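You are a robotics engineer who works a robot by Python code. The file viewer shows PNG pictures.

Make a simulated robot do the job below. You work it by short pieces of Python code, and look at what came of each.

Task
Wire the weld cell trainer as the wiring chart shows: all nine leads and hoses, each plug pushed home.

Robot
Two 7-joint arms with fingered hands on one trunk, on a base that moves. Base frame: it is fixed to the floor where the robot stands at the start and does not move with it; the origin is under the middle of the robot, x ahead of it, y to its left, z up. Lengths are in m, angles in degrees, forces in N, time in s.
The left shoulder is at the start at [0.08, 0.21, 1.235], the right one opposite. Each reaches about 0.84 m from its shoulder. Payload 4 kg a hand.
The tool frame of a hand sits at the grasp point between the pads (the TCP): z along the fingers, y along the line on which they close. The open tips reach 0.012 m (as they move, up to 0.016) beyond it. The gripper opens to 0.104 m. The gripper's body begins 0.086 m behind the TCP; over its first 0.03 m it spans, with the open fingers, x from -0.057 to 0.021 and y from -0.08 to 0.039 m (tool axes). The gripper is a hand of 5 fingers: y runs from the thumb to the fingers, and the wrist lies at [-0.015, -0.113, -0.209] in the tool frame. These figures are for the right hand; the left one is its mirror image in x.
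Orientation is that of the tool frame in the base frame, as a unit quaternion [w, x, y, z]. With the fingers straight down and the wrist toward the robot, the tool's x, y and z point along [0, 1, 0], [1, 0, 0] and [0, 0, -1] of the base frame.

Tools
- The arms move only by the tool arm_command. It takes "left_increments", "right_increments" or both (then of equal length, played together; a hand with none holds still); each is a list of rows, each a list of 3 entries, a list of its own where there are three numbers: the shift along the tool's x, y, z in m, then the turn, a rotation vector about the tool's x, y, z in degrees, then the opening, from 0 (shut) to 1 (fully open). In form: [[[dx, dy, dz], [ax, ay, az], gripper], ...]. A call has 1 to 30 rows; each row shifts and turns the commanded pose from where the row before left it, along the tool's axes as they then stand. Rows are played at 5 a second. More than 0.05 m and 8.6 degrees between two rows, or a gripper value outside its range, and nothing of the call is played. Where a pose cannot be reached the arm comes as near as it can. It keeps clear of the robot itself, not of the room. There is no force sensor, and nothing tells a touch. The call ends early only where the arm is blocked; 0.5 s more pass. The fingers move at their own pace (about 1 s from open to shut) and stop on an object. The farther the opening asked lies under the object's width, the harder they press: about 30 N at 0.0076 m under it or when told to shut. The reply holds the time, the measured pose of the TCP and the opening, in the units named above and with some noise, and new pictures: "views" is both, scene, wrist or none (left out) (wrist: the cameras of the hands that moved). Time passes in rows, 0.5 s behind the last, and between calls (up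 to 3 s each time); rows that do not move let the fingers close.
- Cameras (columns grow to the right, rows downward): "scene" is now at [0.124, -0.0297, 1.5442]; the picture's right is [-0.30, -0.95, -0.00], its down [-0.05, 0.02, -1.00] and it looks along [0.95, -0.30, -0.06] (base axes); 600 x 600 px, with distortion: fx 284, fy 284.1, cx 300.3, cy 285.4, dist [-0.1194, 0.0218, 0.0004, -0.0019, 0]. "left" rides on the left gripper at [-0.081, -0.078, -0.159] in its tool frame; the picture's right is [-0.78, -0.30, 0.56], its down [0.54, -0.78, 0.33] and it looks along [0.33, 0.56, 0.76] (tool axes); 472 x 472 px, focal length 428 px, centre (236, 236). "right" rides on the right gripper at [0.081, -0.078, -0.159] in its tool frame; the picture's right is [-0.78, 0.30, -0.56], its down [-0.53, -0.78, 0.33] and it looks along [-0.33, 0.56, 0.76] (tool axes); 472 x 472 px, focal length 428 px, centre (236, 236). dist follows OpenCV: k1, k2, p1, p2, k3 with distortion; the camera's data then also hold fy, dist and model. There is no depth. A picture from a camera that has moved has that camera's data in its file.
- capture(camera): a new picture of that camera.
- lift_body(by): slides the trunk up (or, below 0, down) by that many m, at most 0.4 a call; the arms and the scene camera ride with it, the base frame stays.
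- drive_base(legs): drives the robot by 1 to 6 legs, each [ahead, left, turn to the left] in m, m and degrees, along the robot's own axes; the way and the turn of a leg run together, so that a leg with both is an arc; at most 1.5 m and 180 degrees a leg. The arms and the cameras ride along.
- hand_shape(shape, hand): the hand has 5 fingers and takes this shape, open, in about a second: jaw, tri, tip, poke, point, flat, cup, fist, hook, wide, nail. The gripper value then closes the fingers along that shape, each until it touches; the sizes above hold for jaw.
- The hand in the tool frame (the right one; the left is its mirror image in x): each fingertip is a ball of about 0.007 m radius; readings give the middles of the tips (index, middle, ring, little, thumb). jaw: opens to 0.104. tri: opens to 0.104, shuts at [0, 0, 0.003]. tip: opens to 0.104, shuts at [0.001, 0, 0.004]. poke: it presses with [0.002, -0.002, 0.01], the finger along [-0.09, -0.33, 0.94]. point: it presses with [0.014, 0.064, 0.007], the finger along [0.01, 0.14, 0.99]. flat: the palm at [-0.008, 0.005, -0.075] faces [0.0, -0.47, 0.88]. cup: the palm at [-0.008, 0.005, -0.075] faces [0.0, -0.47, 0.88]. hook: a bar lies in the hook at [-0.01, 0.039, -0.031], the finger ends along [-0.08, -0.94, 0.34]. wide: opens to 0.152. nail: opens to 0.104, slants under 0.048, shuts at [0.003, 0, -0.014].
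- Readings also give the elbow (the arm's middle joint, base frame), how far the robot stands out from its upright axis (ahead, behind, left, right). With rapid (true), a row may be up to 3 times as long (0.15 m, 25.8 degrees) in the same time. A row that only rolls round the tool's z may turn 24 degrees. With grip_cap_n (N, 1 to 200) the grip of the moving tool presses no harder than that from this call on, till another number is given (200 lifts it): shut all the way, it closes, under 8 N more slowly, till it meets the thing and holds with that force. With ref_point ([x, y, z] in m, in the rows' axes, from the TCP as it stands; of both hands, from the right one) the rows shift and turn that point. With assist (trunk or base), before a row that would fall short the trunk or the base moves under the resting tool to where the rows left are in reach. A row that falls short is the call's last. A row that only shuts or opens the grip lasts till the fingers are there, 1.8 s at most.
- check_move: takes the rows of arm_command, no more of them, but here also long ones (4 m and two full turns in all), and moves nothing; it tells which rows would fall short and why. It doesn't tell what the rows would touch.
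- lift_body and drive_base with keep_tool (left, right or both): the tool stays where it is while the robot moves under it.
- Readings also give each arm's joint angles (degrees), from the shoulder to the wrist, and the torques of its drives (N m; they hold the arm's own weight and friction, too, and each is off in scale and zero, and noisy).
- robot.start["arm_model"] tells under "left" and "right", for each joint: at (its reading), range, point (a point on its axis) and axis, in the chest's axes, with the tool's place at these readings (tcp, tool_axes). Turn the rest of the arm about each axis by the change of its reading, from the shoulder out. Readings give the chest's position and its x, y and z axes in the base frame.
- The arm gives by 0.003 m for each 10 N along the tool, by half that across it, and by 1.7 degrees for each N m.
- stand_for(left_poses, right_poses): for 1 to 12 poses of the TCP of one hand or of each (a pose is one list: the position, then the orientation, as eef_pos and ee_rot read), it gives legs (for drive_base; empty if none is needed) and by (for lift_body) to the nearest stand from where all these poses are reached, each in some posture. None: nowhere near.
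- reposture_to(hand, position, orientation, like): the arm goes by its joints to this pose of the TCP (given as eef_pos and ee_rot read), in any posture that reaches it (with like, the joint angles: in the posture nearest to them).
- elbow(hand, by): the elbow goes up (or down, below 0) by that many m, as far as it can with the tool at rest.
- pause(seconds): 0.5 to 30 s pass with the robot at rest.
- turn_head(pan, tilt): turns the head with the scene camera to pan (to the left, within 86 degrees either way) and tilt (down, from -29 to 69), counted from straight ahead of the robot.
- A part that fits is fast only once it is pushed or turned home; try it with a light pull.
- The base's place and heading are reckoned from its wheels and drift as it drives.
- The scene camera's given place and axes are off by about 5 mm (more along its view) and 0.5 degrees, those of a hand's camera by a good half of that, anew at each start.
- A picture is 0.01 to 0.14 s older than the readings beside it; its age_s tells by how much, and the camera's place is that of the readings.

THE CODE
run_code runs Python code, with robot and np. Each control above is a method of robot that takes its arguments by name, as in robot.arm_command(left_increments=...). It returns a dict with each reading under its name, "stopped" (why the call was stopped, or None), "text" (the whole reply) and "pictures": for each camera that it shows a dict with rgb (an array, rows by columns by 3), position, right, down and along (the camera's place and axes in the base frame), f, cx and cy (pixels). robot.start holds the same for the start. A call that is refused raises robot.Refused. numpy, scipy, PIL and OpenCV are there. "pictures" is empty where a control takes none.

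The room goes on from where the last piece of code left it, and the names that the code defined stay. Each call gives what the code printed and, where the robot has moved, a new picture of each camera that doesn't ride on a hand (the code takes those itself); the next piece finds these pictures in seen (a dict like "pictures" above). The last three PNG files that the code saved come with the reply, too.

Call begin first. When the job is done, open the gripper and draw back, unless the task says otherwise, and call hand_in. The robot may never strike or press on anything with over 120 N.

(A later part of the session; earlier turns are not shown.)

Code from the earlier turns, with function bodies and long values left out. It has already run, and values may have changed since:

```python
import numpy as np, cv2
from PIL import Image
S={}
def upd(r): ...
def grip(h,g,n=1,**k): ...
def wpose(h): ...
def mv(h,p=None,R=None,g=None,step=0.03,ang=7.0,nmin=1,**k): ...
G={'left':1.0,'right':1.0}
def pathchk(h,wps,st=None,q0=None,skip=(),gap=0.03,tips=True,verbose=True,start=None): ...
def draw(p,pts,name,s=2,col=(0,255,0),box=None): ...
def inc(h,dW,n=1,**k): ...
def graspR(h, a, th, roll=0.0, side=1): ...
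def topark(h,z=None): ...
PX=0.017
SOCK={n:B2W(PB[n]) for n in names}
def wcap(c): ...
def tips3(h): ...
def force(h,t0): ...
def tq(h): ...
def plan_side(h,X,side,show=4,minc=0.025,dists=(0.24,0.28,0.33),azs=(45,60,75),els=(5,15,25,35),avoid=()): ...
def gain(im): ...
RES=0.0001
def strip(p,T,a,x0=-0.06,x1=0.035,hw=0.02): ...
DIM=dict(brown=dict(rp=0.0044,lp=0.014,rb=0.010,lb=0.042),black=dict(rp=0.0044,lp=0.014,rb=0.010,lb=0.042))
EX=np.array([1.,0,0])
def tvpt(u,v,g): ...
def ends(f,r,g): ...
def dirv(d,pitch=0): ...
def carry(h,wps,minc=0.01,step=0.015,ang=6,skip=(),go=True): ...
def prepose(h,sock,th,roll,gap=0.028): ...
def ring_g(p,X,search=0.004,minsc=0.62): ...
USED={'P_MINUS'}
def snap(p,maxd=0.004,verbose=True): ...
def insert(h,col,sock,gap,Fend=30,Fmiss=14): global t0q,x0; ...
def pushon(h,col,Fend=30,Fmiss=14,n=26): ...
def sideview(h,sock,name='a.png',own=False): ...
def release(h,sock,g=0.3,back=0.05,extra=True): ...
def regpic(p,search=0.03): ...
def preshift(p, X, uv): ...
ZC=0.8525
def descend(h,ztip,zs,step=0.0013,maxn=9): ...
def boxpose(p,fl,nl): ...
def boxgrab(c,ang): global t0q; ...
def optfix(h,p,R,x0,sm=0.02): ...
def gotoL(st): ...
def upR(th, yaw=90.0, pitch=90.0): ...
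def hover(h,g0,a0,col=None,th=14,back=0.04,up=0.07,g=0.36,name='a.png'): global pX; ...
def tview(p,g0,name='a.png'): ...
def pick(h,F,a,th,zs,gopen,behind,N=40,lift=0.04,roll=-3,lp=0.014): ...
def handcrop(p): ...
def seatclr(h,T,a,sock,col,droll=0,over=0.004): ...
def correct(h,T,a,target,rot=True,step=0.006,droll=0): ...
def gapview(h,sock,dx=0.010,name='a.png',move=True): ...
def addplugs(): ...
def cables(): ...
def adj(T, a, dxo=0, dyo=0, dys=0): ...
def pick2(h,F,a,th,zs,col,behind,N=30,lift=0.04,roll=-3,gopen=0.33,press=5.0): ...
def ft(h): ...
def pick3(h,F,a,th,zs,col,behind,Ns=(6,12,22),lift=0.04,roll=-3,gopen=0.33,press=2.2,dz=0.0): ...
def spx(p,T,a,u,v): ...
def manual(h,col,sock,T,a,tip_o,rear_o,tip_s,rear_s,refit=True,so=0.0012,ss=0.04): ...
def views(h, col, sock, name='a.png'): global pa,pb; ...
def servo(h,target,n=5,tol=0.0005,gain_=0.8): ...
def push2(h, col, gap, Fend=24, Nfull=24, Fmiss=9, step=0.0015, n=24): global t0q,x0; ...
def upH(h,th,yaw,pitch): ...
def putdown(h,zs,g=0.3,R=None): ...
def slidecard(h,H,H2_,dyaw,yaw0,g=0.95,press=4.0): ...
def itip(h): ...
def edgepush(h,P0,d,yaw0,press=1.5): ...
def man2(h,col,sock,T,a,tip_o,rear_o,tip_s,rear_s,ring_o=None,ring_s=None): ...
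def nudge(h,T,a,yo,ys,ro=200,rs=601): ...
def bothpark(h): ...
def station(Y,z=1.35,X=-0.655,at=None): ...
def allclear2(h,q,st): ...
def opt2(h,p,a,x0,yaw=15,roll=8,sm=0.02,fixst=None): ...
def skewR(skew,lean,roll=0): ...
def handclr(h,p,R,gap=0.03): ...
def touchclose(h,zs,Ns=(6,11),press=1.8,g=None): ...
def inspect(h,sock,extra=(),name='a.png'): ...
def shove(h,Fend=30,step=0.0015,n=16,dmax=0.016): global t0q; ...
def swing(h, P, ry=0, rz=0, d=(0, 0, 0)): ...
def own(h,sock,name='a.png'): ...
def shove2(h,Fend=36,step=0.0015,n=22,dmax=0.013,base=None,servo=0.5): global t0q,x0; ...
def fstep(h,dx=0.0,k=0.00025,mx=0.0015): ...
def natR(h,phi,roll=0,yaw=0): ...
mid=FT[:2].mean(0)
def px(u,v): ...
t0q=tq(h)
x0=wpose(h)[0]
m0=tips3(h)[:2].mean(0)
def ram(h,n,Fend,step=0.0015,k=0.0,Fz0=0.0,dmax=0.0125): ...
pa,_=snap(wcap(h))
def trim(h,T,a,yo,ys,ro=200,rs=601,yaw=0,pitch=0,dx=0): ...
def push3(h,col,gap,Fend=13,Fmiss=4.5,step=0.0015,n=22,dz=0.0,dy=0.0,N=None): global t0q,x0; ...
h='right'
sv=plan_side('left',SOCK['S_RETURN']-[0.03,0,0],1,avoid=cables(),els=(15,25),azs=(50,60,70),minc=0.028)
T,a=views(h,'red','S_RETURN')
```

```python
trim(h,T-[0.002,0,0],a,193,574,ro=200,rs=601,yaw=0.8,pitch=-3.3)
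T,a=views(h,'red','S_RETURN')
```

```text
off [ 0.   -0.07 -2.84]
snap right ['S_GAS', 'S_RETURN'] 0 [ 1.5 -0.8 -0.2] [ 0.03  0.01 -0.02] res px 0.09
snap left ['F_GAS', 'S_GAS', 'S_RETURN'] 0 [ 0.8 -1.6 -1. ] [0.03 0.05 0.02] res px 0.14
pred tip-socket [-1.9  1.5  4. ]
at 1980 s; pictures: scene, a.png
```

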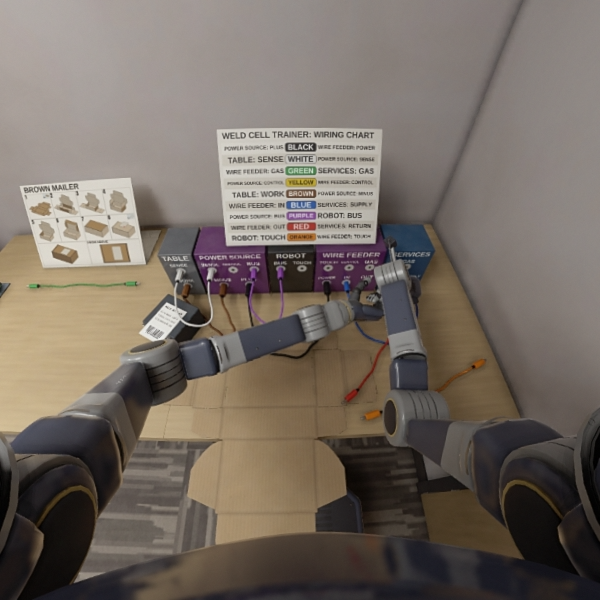

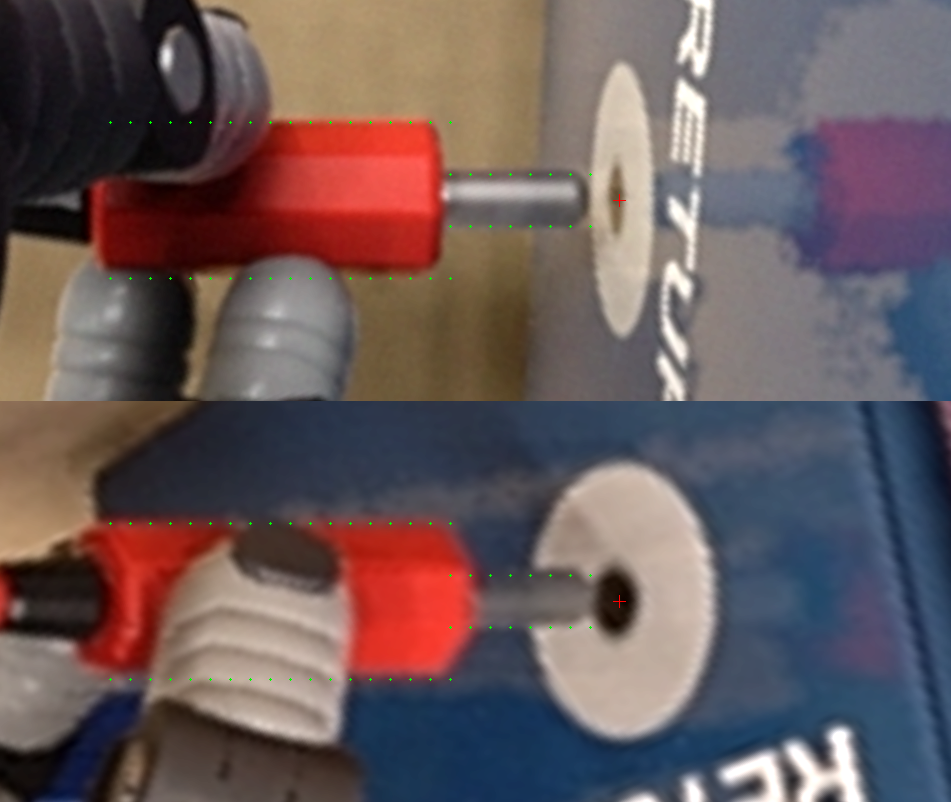

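```python
ok=push3(h,'red',0.003,dz=0.0006,dy=-0.0002,Fend=15)
sideview(h,'S_RETURN',own=True)
```

```text
-2:-1.0|0,-0,-0  0:0.4|0,-0,-0  2:1.5|0,-0,0  3:5.0|1,-0,0  5:5.5|2,-0,0  6:6.3|4,-0,-0  8:8.3|4,-0,0  9:8.6|3,-0,0  10:9.9|3,0,1  12:10.3|5,-0,0  13:12.0|7,-1,-0  15:11.6|8,-0,-0  16:13.7|9,-1,-0  18:20.3|3,-0,-3
[[8.3, 8.0, 1.8], [-9.0, 10.1, 2.6], [2.0, -7.3, 1.4]]
snap right NONE
at 1989 s; pictures: scene, a.png
```

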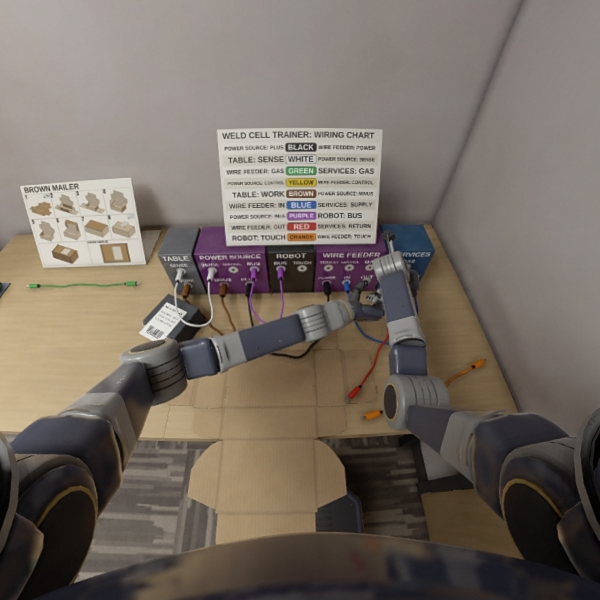

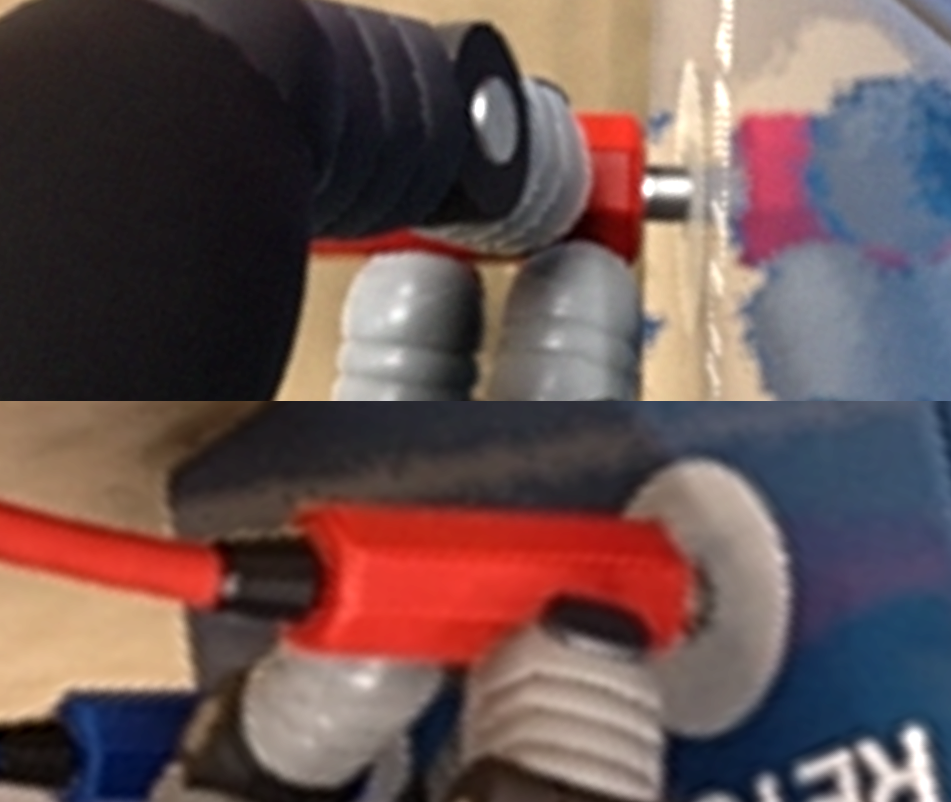

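```python
def rampre(h,sock,col,gap,phi=30,via=None,hgt=0.012):
    global mid
    G[h]=0.3; grip(h,0.3,grip_cap_n=200); upd(robot.pause(seconds=0.5)); FT=np.array(S[h+'_fingertips']); mid=np.array([0,0.0217,0.0036])
    R=natR(h,phi); D=DIM[col]; tgt=np.array([PX-gap-D['lb']-0.0105,SOCK[sock][1],SOCK[sock][2]+hgt]); p=tgt-R@mid
    carry(h,(via or [])+[(p+[-0.02,0,0.06],R),(p+[0,0,0.012],R)],skip=('table','card','pl_'+sock),step=0.02); mv(h,p,R,step=0.006)
    ramview(h,sock,col,gap)
def ramview(h,sock,col,gap):
    global pa
    pa,_=snap(wcap(h)); D=DIM[col]; print('tips',tips3(h)[:2].mean(0)-SOCK[sock]); bx=(130,200,300,370) if h=='right' else (172,200,342,370)
    draw(pa,[SOCK[sock]-[gap+D['lb']+0.009,0,0]],'a.png',s=5,box=bx)
G[h]=0.26; grip(h,0.26); R=wpose(h)[1]; inc(h,-R[:,2]*0.03+[-0.008,0,0],4); inc(h,[-0.02,0,0.015],2)
inspect(h,'S_RETURN',extra=('left',),name='b.png')
inc('left',[-0.05,0.05,0.06],3); topark('left')
rampre(h,'S_RETURN','red',0.005,via=[(np.array([-0.08,-0.592,0.97]),wpose(h)[1])])
```

```text
path left err 0.1222 clear (0.019, 'other', 12) margin 1 q [106. -36. -88. 119. -22. -72. -28.]
left [11.0, 29.5, -0.6, 105.7, 0.7, -92.1, 0.1] [-0.1162 -0.0081  1.1085]
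path right err 0.0002 clear (0.041, 'trainer', 3) margin 37 q [ 22.  12.  -3.  72.  46. -25. -50.]
end err [-0.7 -1.1 -0.8] 0.4 width 0.0309 [20.9, 11.3, -2.1, 72.9, 45.1, -25.1, -49.7]
snap right ['F_GAS', 'F_OUT'] 0 [ 1.  -0.7  0.3] [0.01 0.01 0.03] res px 0.12
tips [-0.0497  0.0005  0.011 ]
at 2003 s; pictures: scene, b.png, a.png
```

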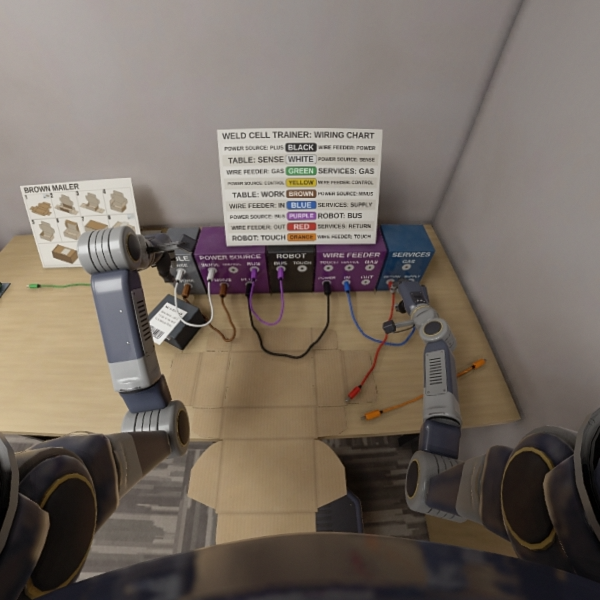

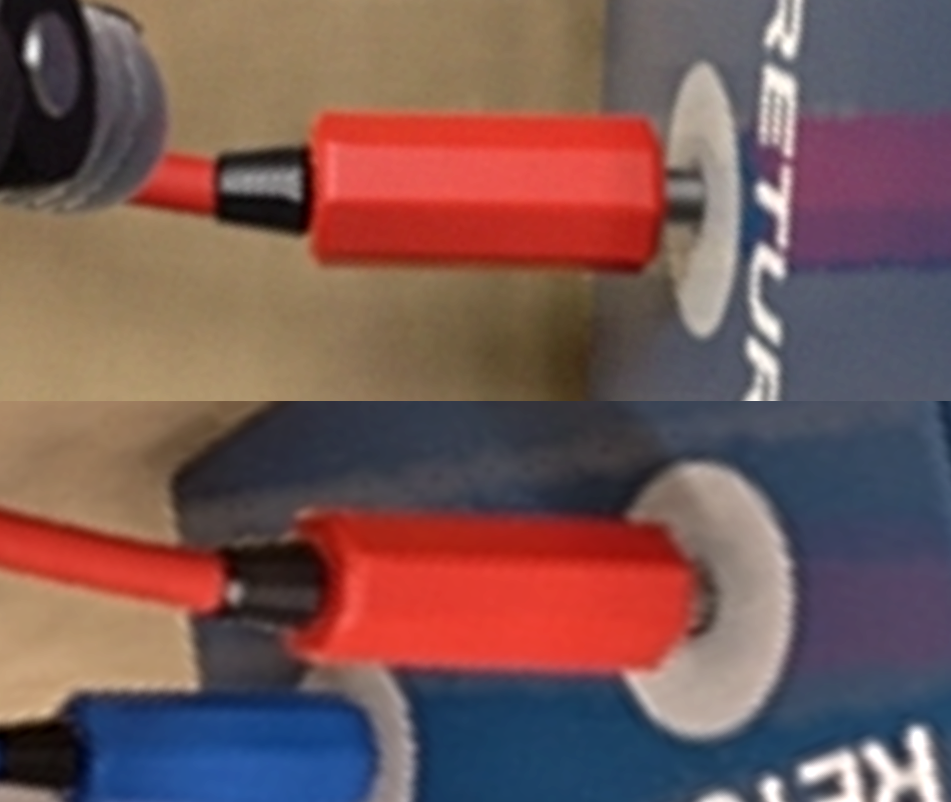

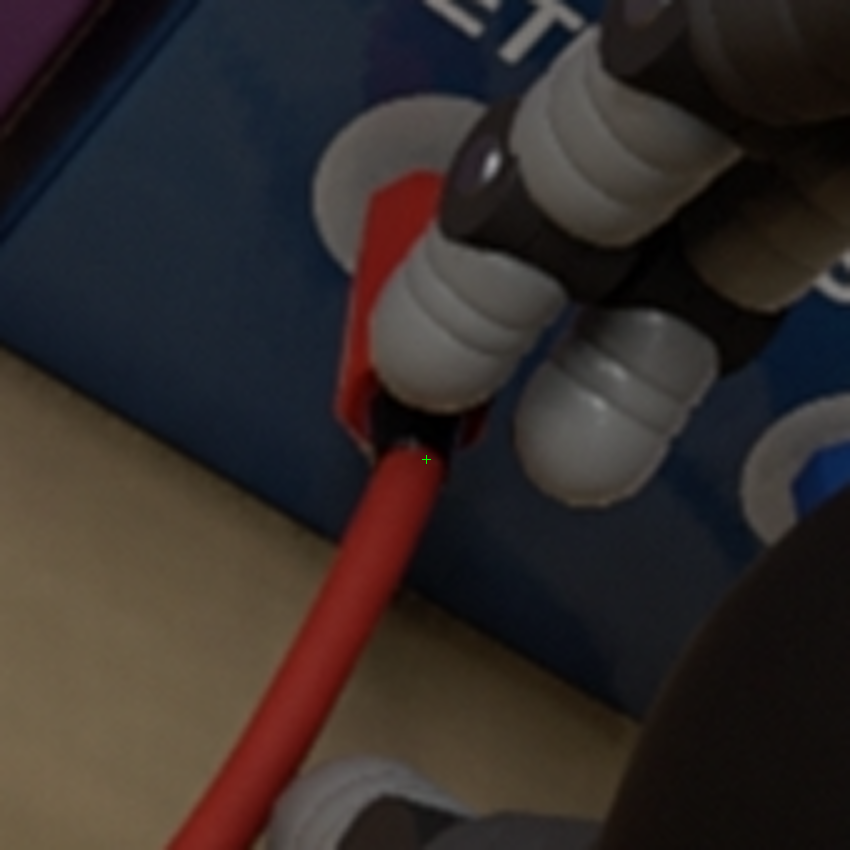

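```python
def ramgo(h,dy,dz,Fend=23):
    global t0q,x0,m0
    t0=tq(h); inc(h,[0,dy,dz*0.6],2); inc(h,[0,0,dz*0.4],2); print(force(h,t0).round(1),tips3(h)[:2].mean(0))
    inc(h,[0.0015,0,0]); t0q=tq(h); x0=wpose(h)[0]; m0=tips3(h)[:2].mean(0); ram(h,20,Fend,dmax=0.011)
ramgo(h,0.0017,-0.0073); ramview(h,'S_RETURN','red',0.0)
```

```text
[ 4.4 -0.1 -2.1] [-0.0321 -0.5891  0.904 ]
[ 1.5 -0.  -0. ] d [1.6 1.3 0.6] tips [1.5 1.  1.2] F [3. 0. 0.] [9, 21, 3] [-9, 22, 4]
[ 1.5 -0.  -0. ] d [3.5 0.5 1. ] tips [3.1 0.8 1.8] F [2. 1. 1.] [10, 21, 3] [-9, 22, 3]
[ 1.5 -0.  -0. ] d [3.5 0.4 1. ] tips [3.3 0.3 1.3] F [7. 1. 0.] [9, 21, 4] [-9, 22, 3]
[ 1.5 -0.  -0. ] d [3.8 0.4 1. ] tips [3.6 0.3 1.3] F [8. 1. 1.] [9, 21, 4] [-9, 22, 3]
[ 1.5 -0.  -0. ] d [3.9 0.6 1.2] tips [3.7 0.7 0.9] F [15.  1. -2.] [9, 21, 4] [-9, 21, 4]
[ 1.5 -0.   0. ] d [ 4.7 -0.2  0.7] tips [ 6.8 -0.1  1.2] F [11.  0. -0.] [9, 25, 4] [-9, 23, 5]
[ 1.5 -0.   0. ] d [ 5.2 -0.1  1. ] tips [ 6.3 -0.3  1.2] F [16.  0. -2.] [9, 22, 3] [-9, 23, 5]
[ 1.5 -0.   0. ] d [ 7.1 -1.2  2.5] tips [ 6.7 -1.6  2.8] F [16.  1. -3.] [8, 22, 4] [-9, 21, 3]
[ 1.5 -0.   0. ] d [ 7.3 -1.1  3. ] tips [ 6.8 -1.6  2.6] F [18.  0. -4.] [8, 21, 4] [-9, 21, 4]
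[ 1.5 -0.   0. ] d [ 7.1 -0.2  1.5] tips [ 6.7 -0.3  1.5] F [22.  0. -4.] [8, 21, 4] [-9, 22, 3]
[ 1.5 -0.   0. ] d [ 7.1 -0.2  1.5] tips [ 6.7 -0.3  1.5] F [21.  1. -3.] [8, 21, 4] [-9, 22, 3]
[ 1.5 -0.   0. ] d [ 7.  -0.2  1.6] tips [ 6.5 -0.3  1.6] F [29.  0. -5.] [8, 21, 4] [-9, 22, 3]
snap right ['F_GAS', 'F_OUT'] 0 [ 0.7  0.2 -0.1] [ 0.01  0.   -0.01] res px 0.06
tips [-0.0422  0.002   0.0055]
at 2013 s; pictures: scene, a.png
```

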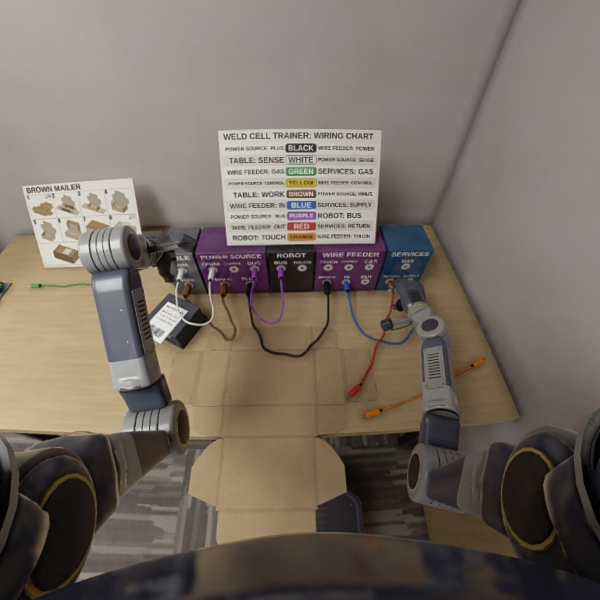

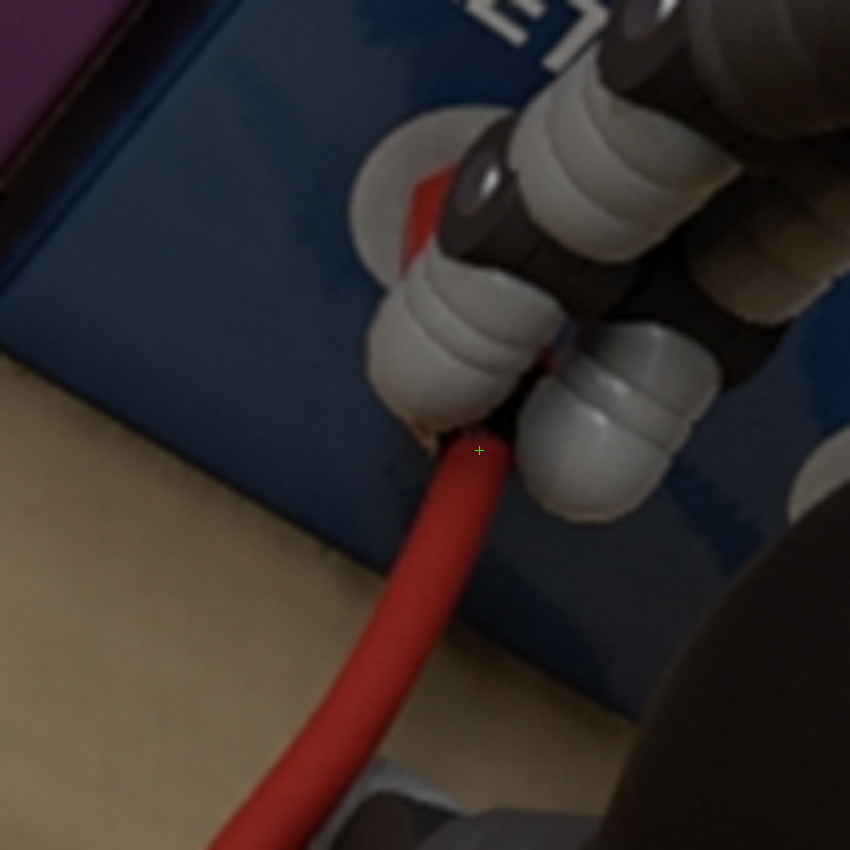

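```python
def ramback(h,sock,name='a.png'):
    inc(h,[-0.016,0,0],4); inc(h,[-0.006,0,0.006],2); inc(h,[-0.01,0,0.045],3); grip(h,0.3,grip_cap_n=10); X=SOCK[sock]
    Rg=graspR(h,EX,14,15*(1 if h=='right' else -1))
    carry(h,[(X+[-0.09,0,0.08],natR(h,15)),(X+[-0.062,-0.02*(1 if h=='right' else -1),0.055],Rg)],skip=('table',))
    p1=wcap(h); Image.fromarray(gain(strip(p1,X,EX,-0.07,0.02,0.018)[0])).save(name)
ramback(h,'S_RETURN','b.png'); USED.add('S_RETURN'); addplugs()
inc(h,[-0.05,0.0,0.05],3); topark(h)
p=station(-0.23,1.35,-0.655,at=(-0.2,-0.42))
```

```text
path right err 0.0002 clear (0.031, 'pl_S_SUPPLY', 1) margin 32 q [  0.  41.  13.  59. -28. -83.  84.]
end err [ 1.1 -0.3  0.3] 0.1 width 0.0309 [-0.1, 40.6, 13.4, 59.9, -28.4, -83.4, 83.8]
path right err 0.0 clear (0.092, 'trainer', 3) margin 20 q [  8.  30.   2. 105.  -1. -92.  -1.]
base [-0.7099 -0.2322  0.0387]
base [-0.6582 -0.2254 -0.0613]
reloc n 10 d [0.3 0.3 0. ] yaw 0.02 rms px 0.07
base [-0.6587 -0.2255 -0.0788] 0.059
at 2032 s; pictures: scene, b.png, a.png
```

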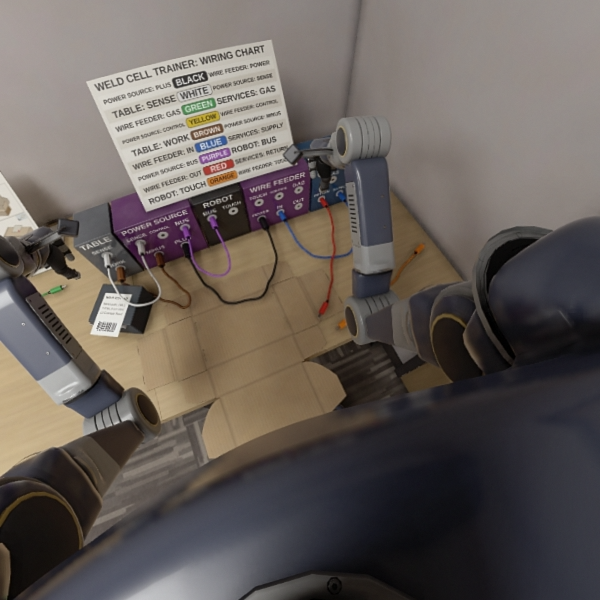

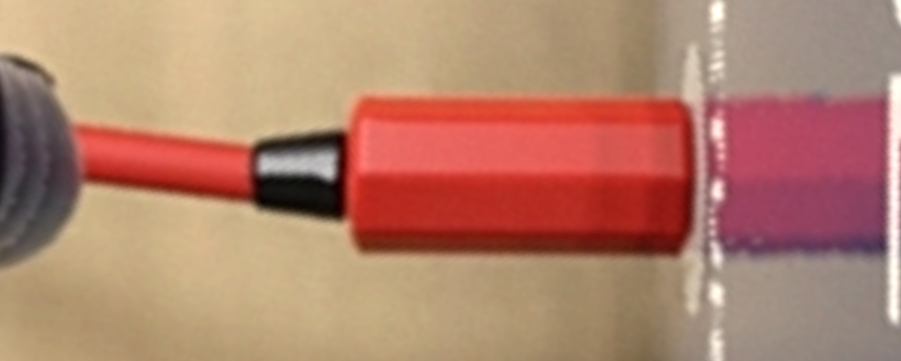

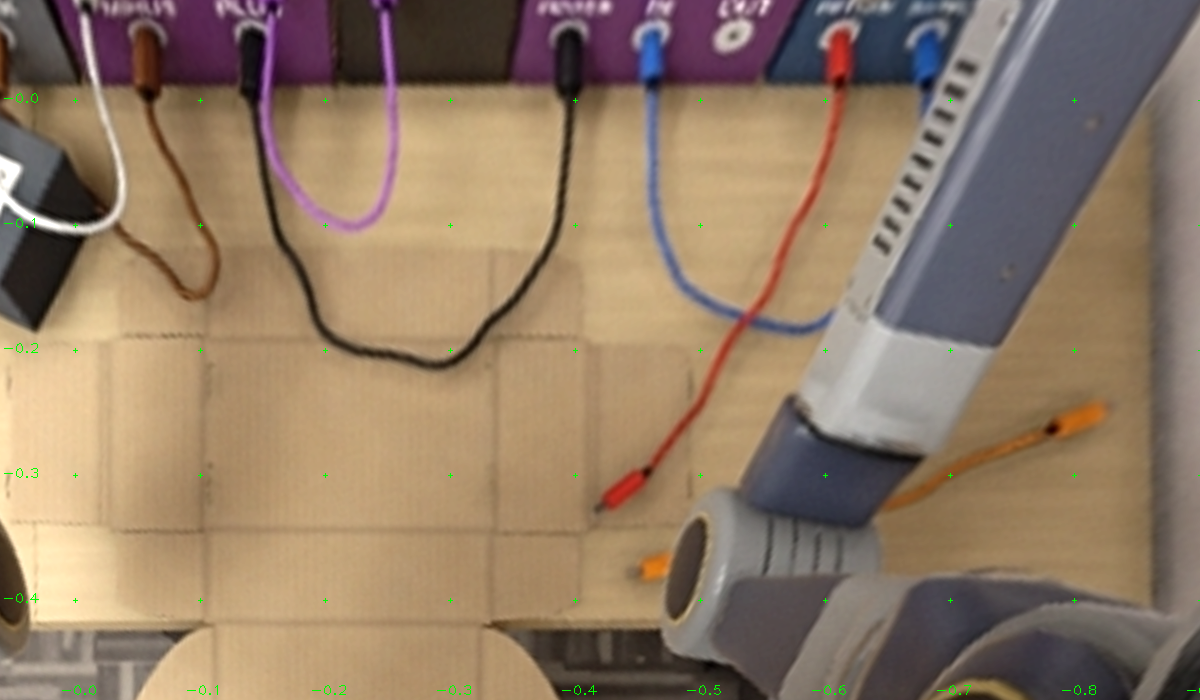

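```python
g0=np.array([-0.312,-0.439,ZC+0.0072])
R=graspR(h,dirv(130),10); pathchk(h,[(g0+[0.02,-0.03,0.07],R),(g0+[0,0,0.005],R)],start=wpose(h),skip=('table','card'))
hover(h,g0,dirv(130),th=10,g=0.33)
```

```text
path right err 0.0 clear (0.126, 'trainer', 0) margin 18 q [ 20.  -8.   8.  97.  39. -83. -67.]
path right err 0.0 clear (0.067, 'table', 1) margin 19 q [ 22.   1.  10. 101.  38. -96. -62.]
at 2035 s; pictures: scene, a.png
```

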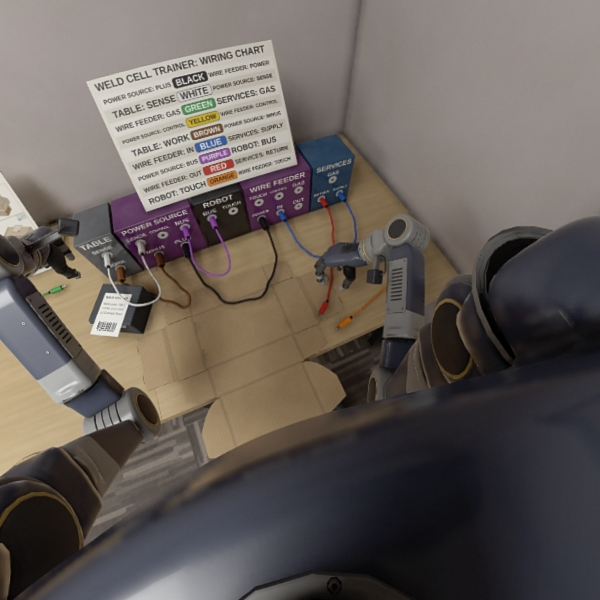

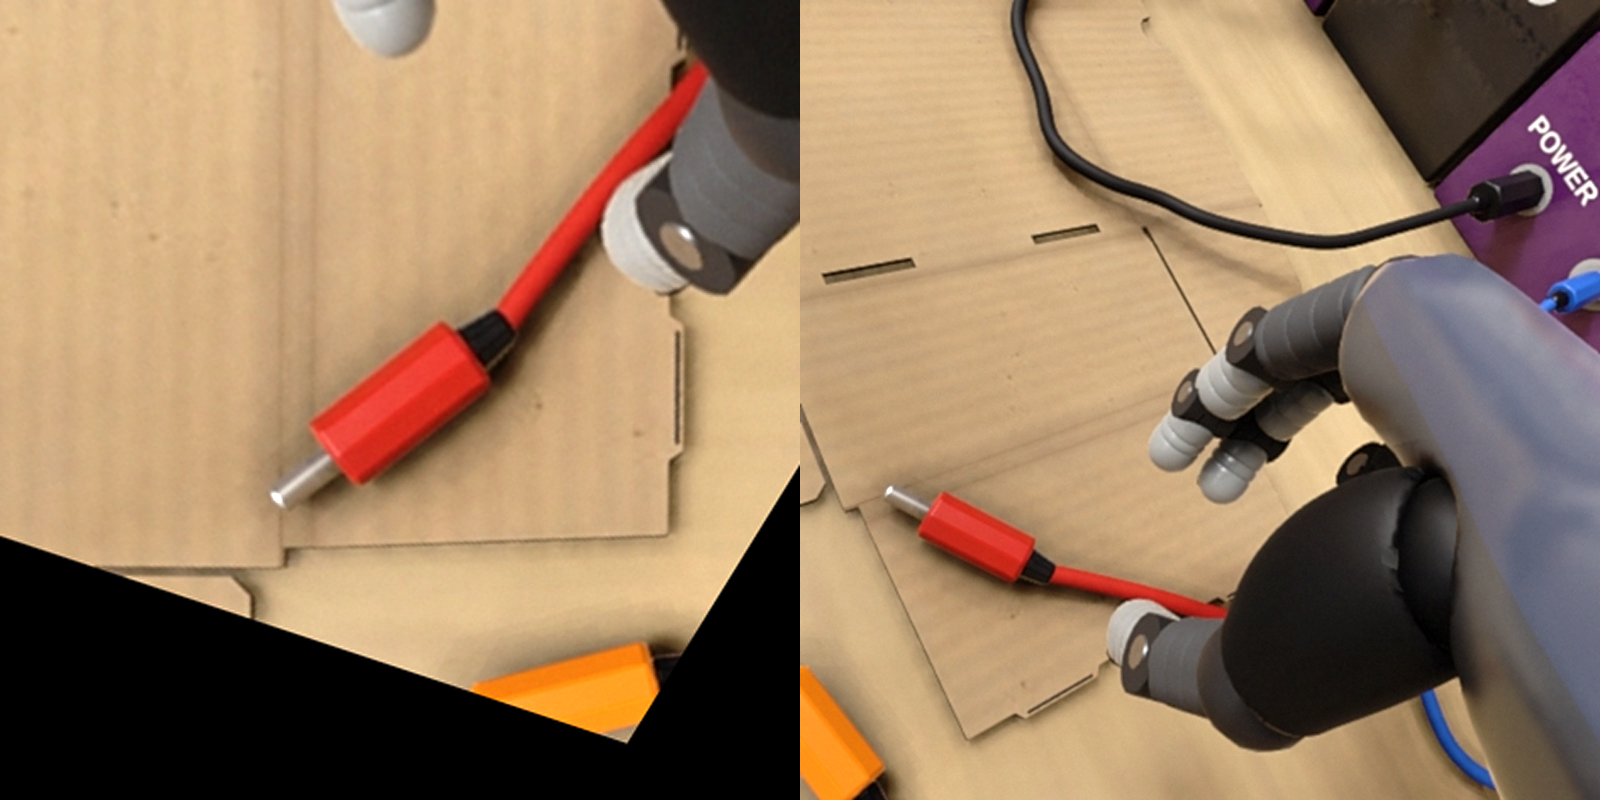

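```python
F_,a_=ends((333,456),(468,351),g0)
pick3(h,F_,a_,9,ZC,'red',0.0205,Ns=(6,10),press=2.2,roll=-3)
```

```text
front [-0.3233 -0.4257  0.8597] len 0.0342 dir 127.9
path right err 0.0 clear (0.2, 'pl_F_IN', 12) margin 22 q [ 21. -10.   9. 103.  42. -85. -65.]
0.8638|-1.2 0.8634|-1.5 0.8627|-1.9 0.8618|-4.5 tips [0.8653 0.8626 0.8618]
6 0.0094 [[9.4, 10.9, 4.4], [-8.9, 10.3, 3.7], [0.2, -15.4, 3.1]] [0.8657 0.8635 0.8642] [ 1.4  1.7 -4.2]
10 0.0088 [[8.9, 10.1, 4.4], [-8.9, 10.3, 3.7], [0.2, -15.4, 3.1]] [0.8656 0.8635 0.8642] [ 1.7  2.1 -4.6]
lifted 0.0075 [[9.1, 11.1, 3.5], [-8.9, 10.3, 3.7], [0.8, -14.8, 3.6]]
at 2044 s; pictures: scene, a.png
```

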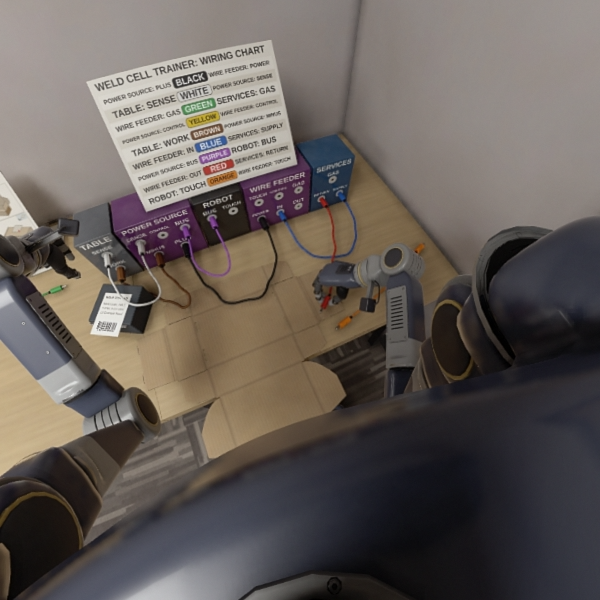

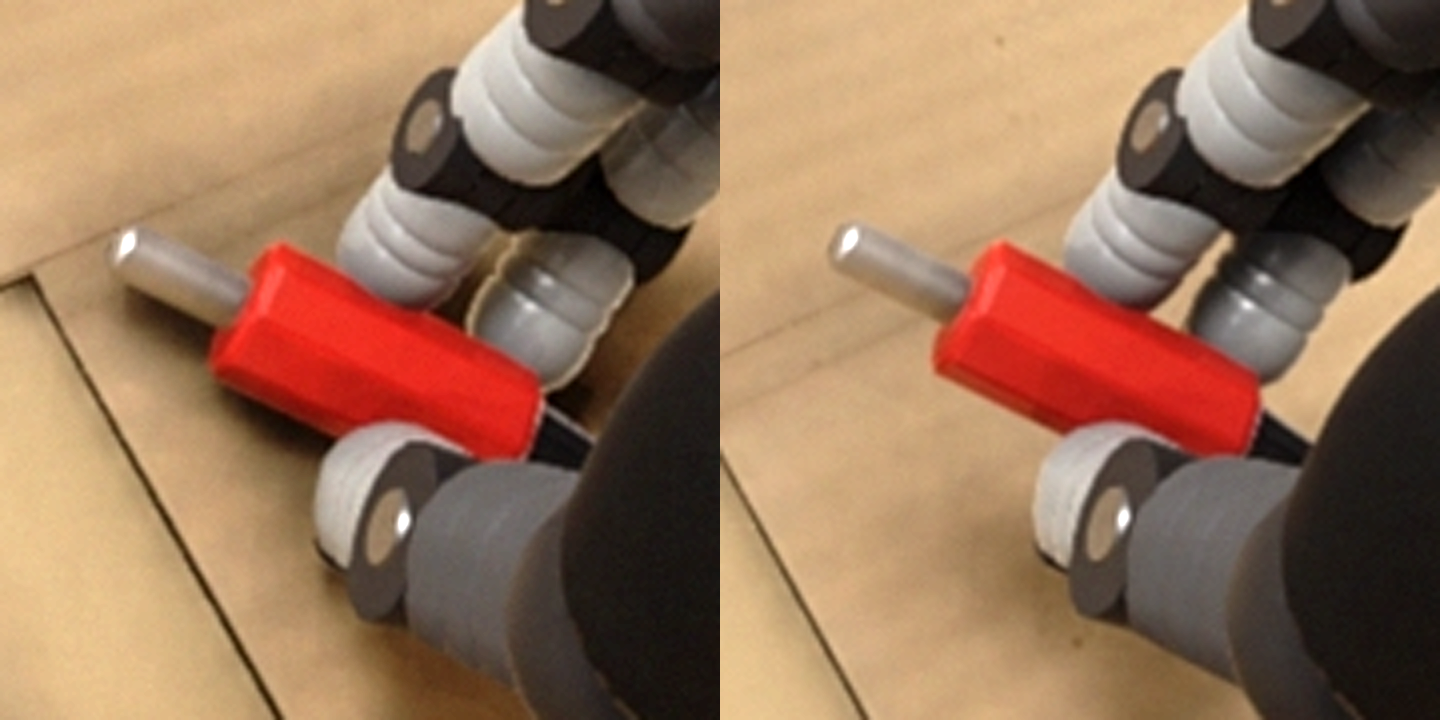

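```python
pi_,Ri=prepose(h,'F_OUT',10,14,gap=0.035)
wps=[(np.array([-0.25,-0.43,0.91]),graspR(h,dirv(90),9,0)),(np.array([-0.17,-0.46,0.92]),graspR(h,dirv(45),9,6)),(pi_+[-0.035,0,0.008],Ri),(pi_,Ri)]
carry(h,wps,skip=('table','card'),step=0.012,ang=5)
print(ft(h))
sv=plan_side('left',SOCK['F_OUT']-[0.03,0,0],1,avoid=cables(),els=(15,25),azs=(50,60,70),minc=0.028)
Image.fromarray(handcrop(wcap(h))).save('a.png')
```

```text
path right err 0.0001 clear (0.022, 'pl_S_RETURN', 3) margin 27 q [  7.  38. -10.  53. -17. -83.  97.]
end err [0.5 1.7 0.7] 0.3 width 0.0075 [5.8, 37.6, -8.1, 54.5, -18.4, -83.6, 96.3]
[[9.1, 11.1, 3.5], [-8.9, 10.3, 3.7], [0.8, -14.8, 3.6]]
4.83 (0.33, 60, 15, 160) [   7.   44.  -83.   65.   35.   -6. -115.] (0.029, 'other', 1)
5.0 (0.33, 50, 15, -180) [-68.  22.  34.  65.  28. -16. 171.] (0.031, 'other', 1)
5.24 (0.33, 50, 25, 80) [ -9.  39. -35.  56.  51. -31. -77.] (0.028, 'pl_R_BUS', 2)
5.25 (0.33, 60, 15, 140) [   7.   48.  -83.   62.   81.   -7. -138.] (0.03, 'other', 10)
at 2051 s; pictures: scene, a.png
```

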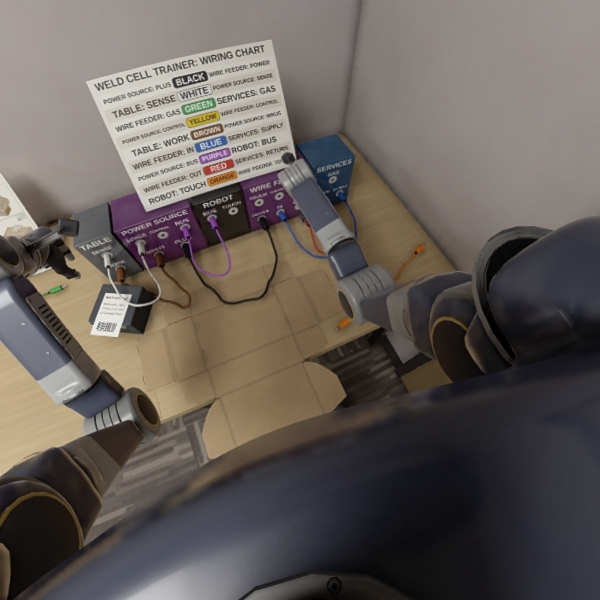

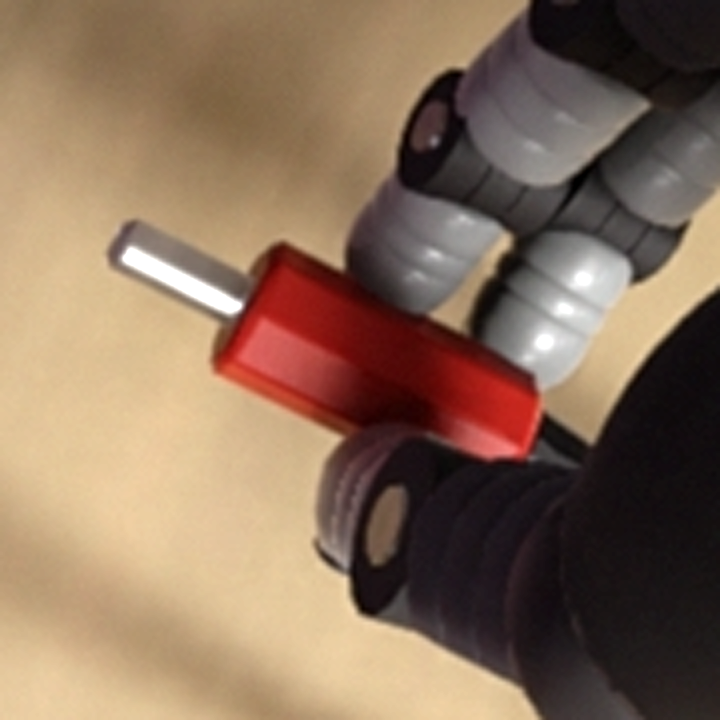

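```python
mv('left',sv[0][4],sv[0][5],g=0.3)
T,a=views(h,'red','F_OUT')
```

```text
snap right ['F_GAS', 'F_OUT'] 0 [ 0.9 -1.1  1. ] [-0.01  0.03 -0.01] res px 0.1
snap left ['F_CTRL', 'F_GAS', 'F_IN', 'F_OUT'] 0 [ 0.6 -1.6  0.6] [-0.01 -0.02  0.03] res px 0.16
pred tip-socket [-35.7   0.2   0.5]
at 2057 s; pictures: scene, a.png
```

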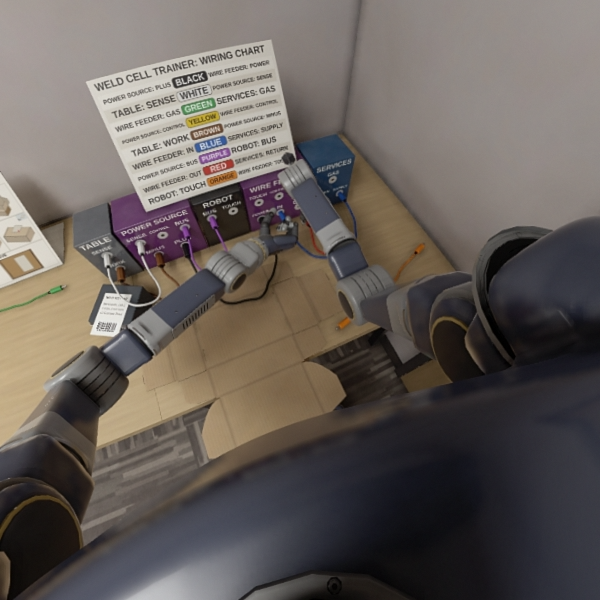

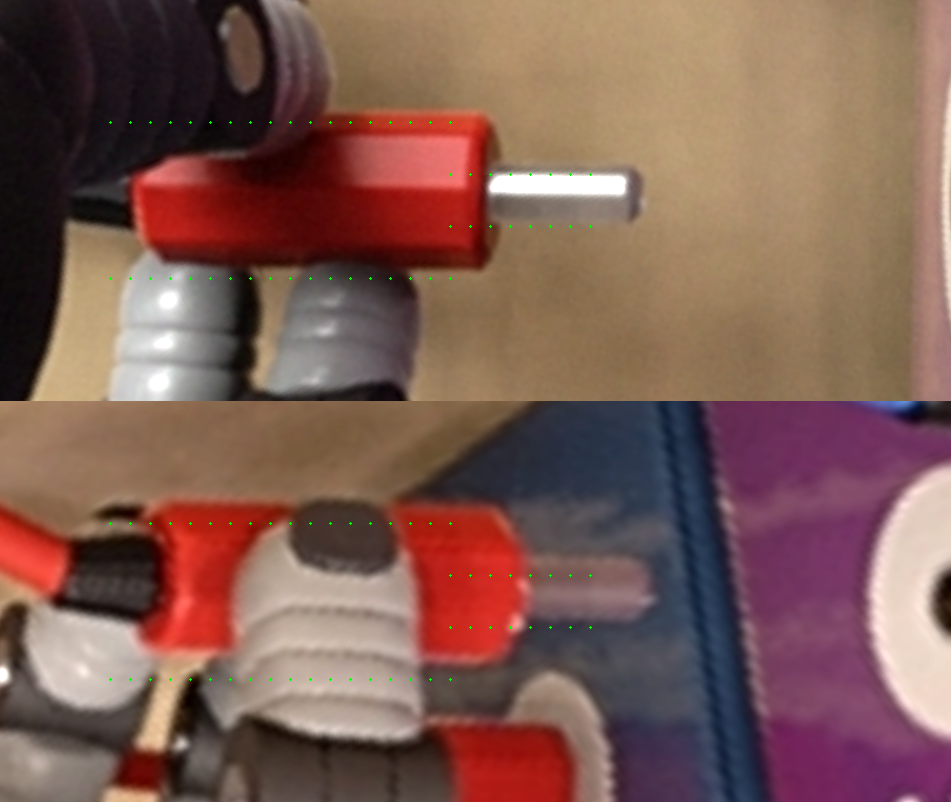

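```python
T,a=man2(h,'red','F_OUT',T,a,(641,194),(140,184),(648,588),(150,575))
for dr in (0,6,12): seatclr(h,T,a,'F_OUT','red',droll=dr,over=0.002)
```

```text
len 0.0503 res px 0.8 1.4 tip-socket [-31.4   0.6  -1.1] yaw,pitch [-1.2  1. ]
droll 0 err 0.0 [  4.  50.  -8.  34. -17. -76.  97.] {'chart': (0.003, 21), 'trainer': (0.007, 3), 'table': (0.056, 4)} (0.021, 'pl_S_RETURN', 4)
droll 6 err 0.0 [  6.  51.  -6.  34. -13. -76.  93.] {'chart': (0.004, 21), 'trainer': (0.007, 3), 'table': (0.052, 4)} (0.017, 'pl_S_RETURN', 7)
droll 12 err 0.0001 [  8.  51.  -3.  33.  -8. -75.  89.] {'chart': (0.005, 21), 'trainer': (0.007, 3), 'table': (0.049, 4)} (0.011, 'pl_S_RETURN', 7)
at 2057 s; pictures: none, as the robot has not moved
```

```python
a2=a.copy(); a2[2]=0; a2/=np.linalg.norm(a2)
correct(h,T,a2,SOCK['F_OUT']-[0.016,0,0],droll=4)
T,a=views(h,'red','F_OUT')
```

```text
snap right NONE
snap left ['F_CTRL', 'F_GAS', 'F_IN', 'F_OUT'] 0 [ 0.4 -1.9  0.8] [-0.01 -0.03  0.02] res px 0.15
pred tip-socket [-15.    1.7   0.2]
at 2059 s; pictures: scene, a.png
```

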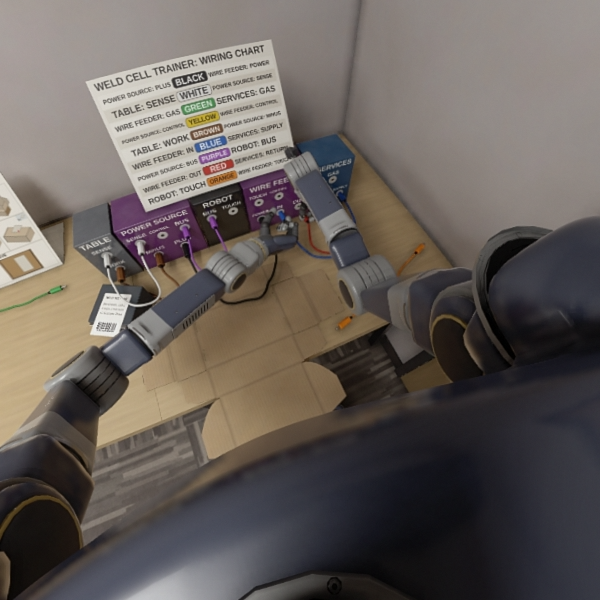

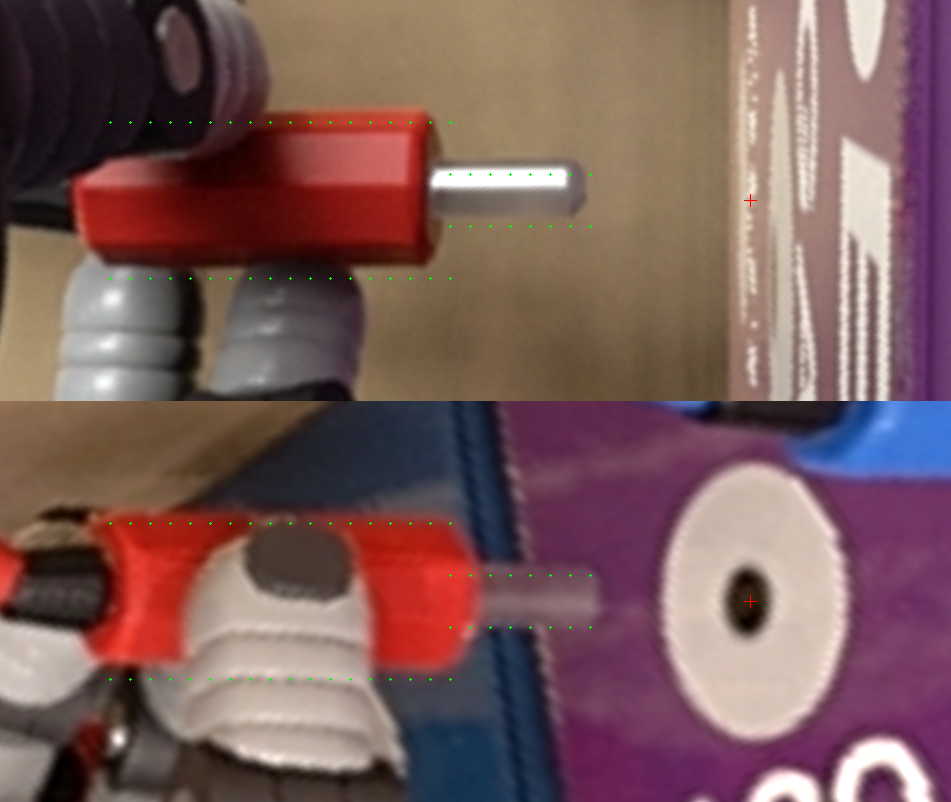

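```python
def tostrip(p,T,a,X):
    _,ey,v=strip(p,T,a); n=np.cross(a,ey); c=p['position']; t=((T-c)@n)/((np.array(X)-c)@n); Q=c+t*(np.array(X)-c)
    return round(((Q-T)@a+0.06)/RES,1),round(200+((Q-T)@ey)/RES,1),round(t,2)
for s in ('F_GAS','F_OUT'):
    print(s,tostrip(pa,T,a,SOCK[s]+[0,0.0138,0]),tostrip(pa,T,a,SOCK[s]-[0,0.0138,0]))
im=gain(strip(pa,T,a,x0=0.005,x1=0.03,hw=0.035)[0]); Image.fromarray(cv2.resize(im,None,fx=3,fy=1,interpolation=cv2.INTER_CUBIC)).save('a.png')
```

```text
F_GAS (np.float64(794.5), np.float64(79.9), np.float64(1.59)) (np.float64(792.0), np.float64(511.5), np.float64(1.56))
F_OUT (np.float64(750.8), np.float64(61.6), np.float64(1.01)) (np.float64(749.8), np.float64(336.5), np.float64(0.99))
at 2059 s; pictures: a.png
```

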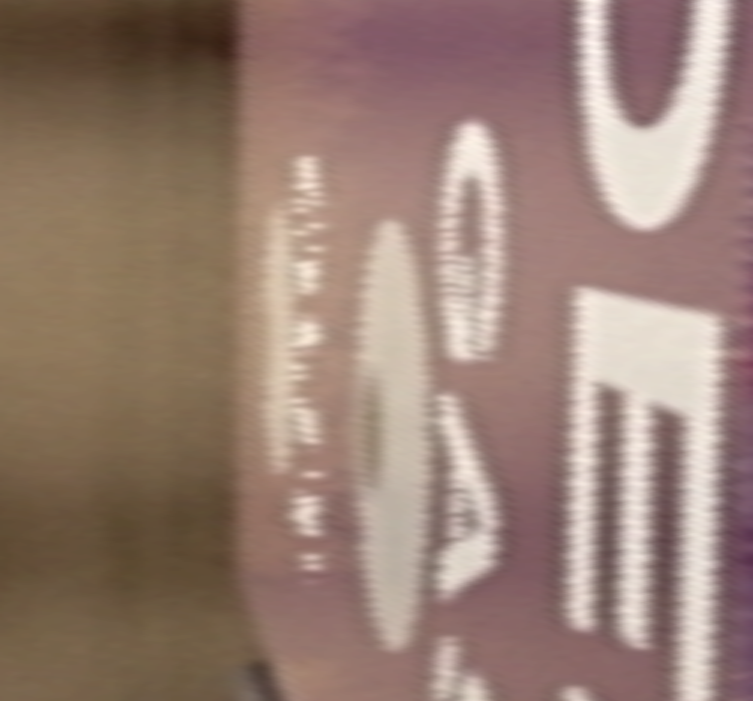

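```python
trim(h,T,a,187,595,ro=191,rs=601); inc(h,[0.0122,0,0],4)
T,a=views(h,'red','F_OUT')
```

```text
off [ 0.    0.35 -0.52]
snap right NONE
snap left ['F_CTRL', 'F_GAS', 'F_OUT'] 0 [-0.  -1.3  0.7] [-0.02 -0.02  0.02] res px 0.13
pred tip-socket [-2.7  0.2  0.6]
at 2060 s; pictures: scene, a.png
```

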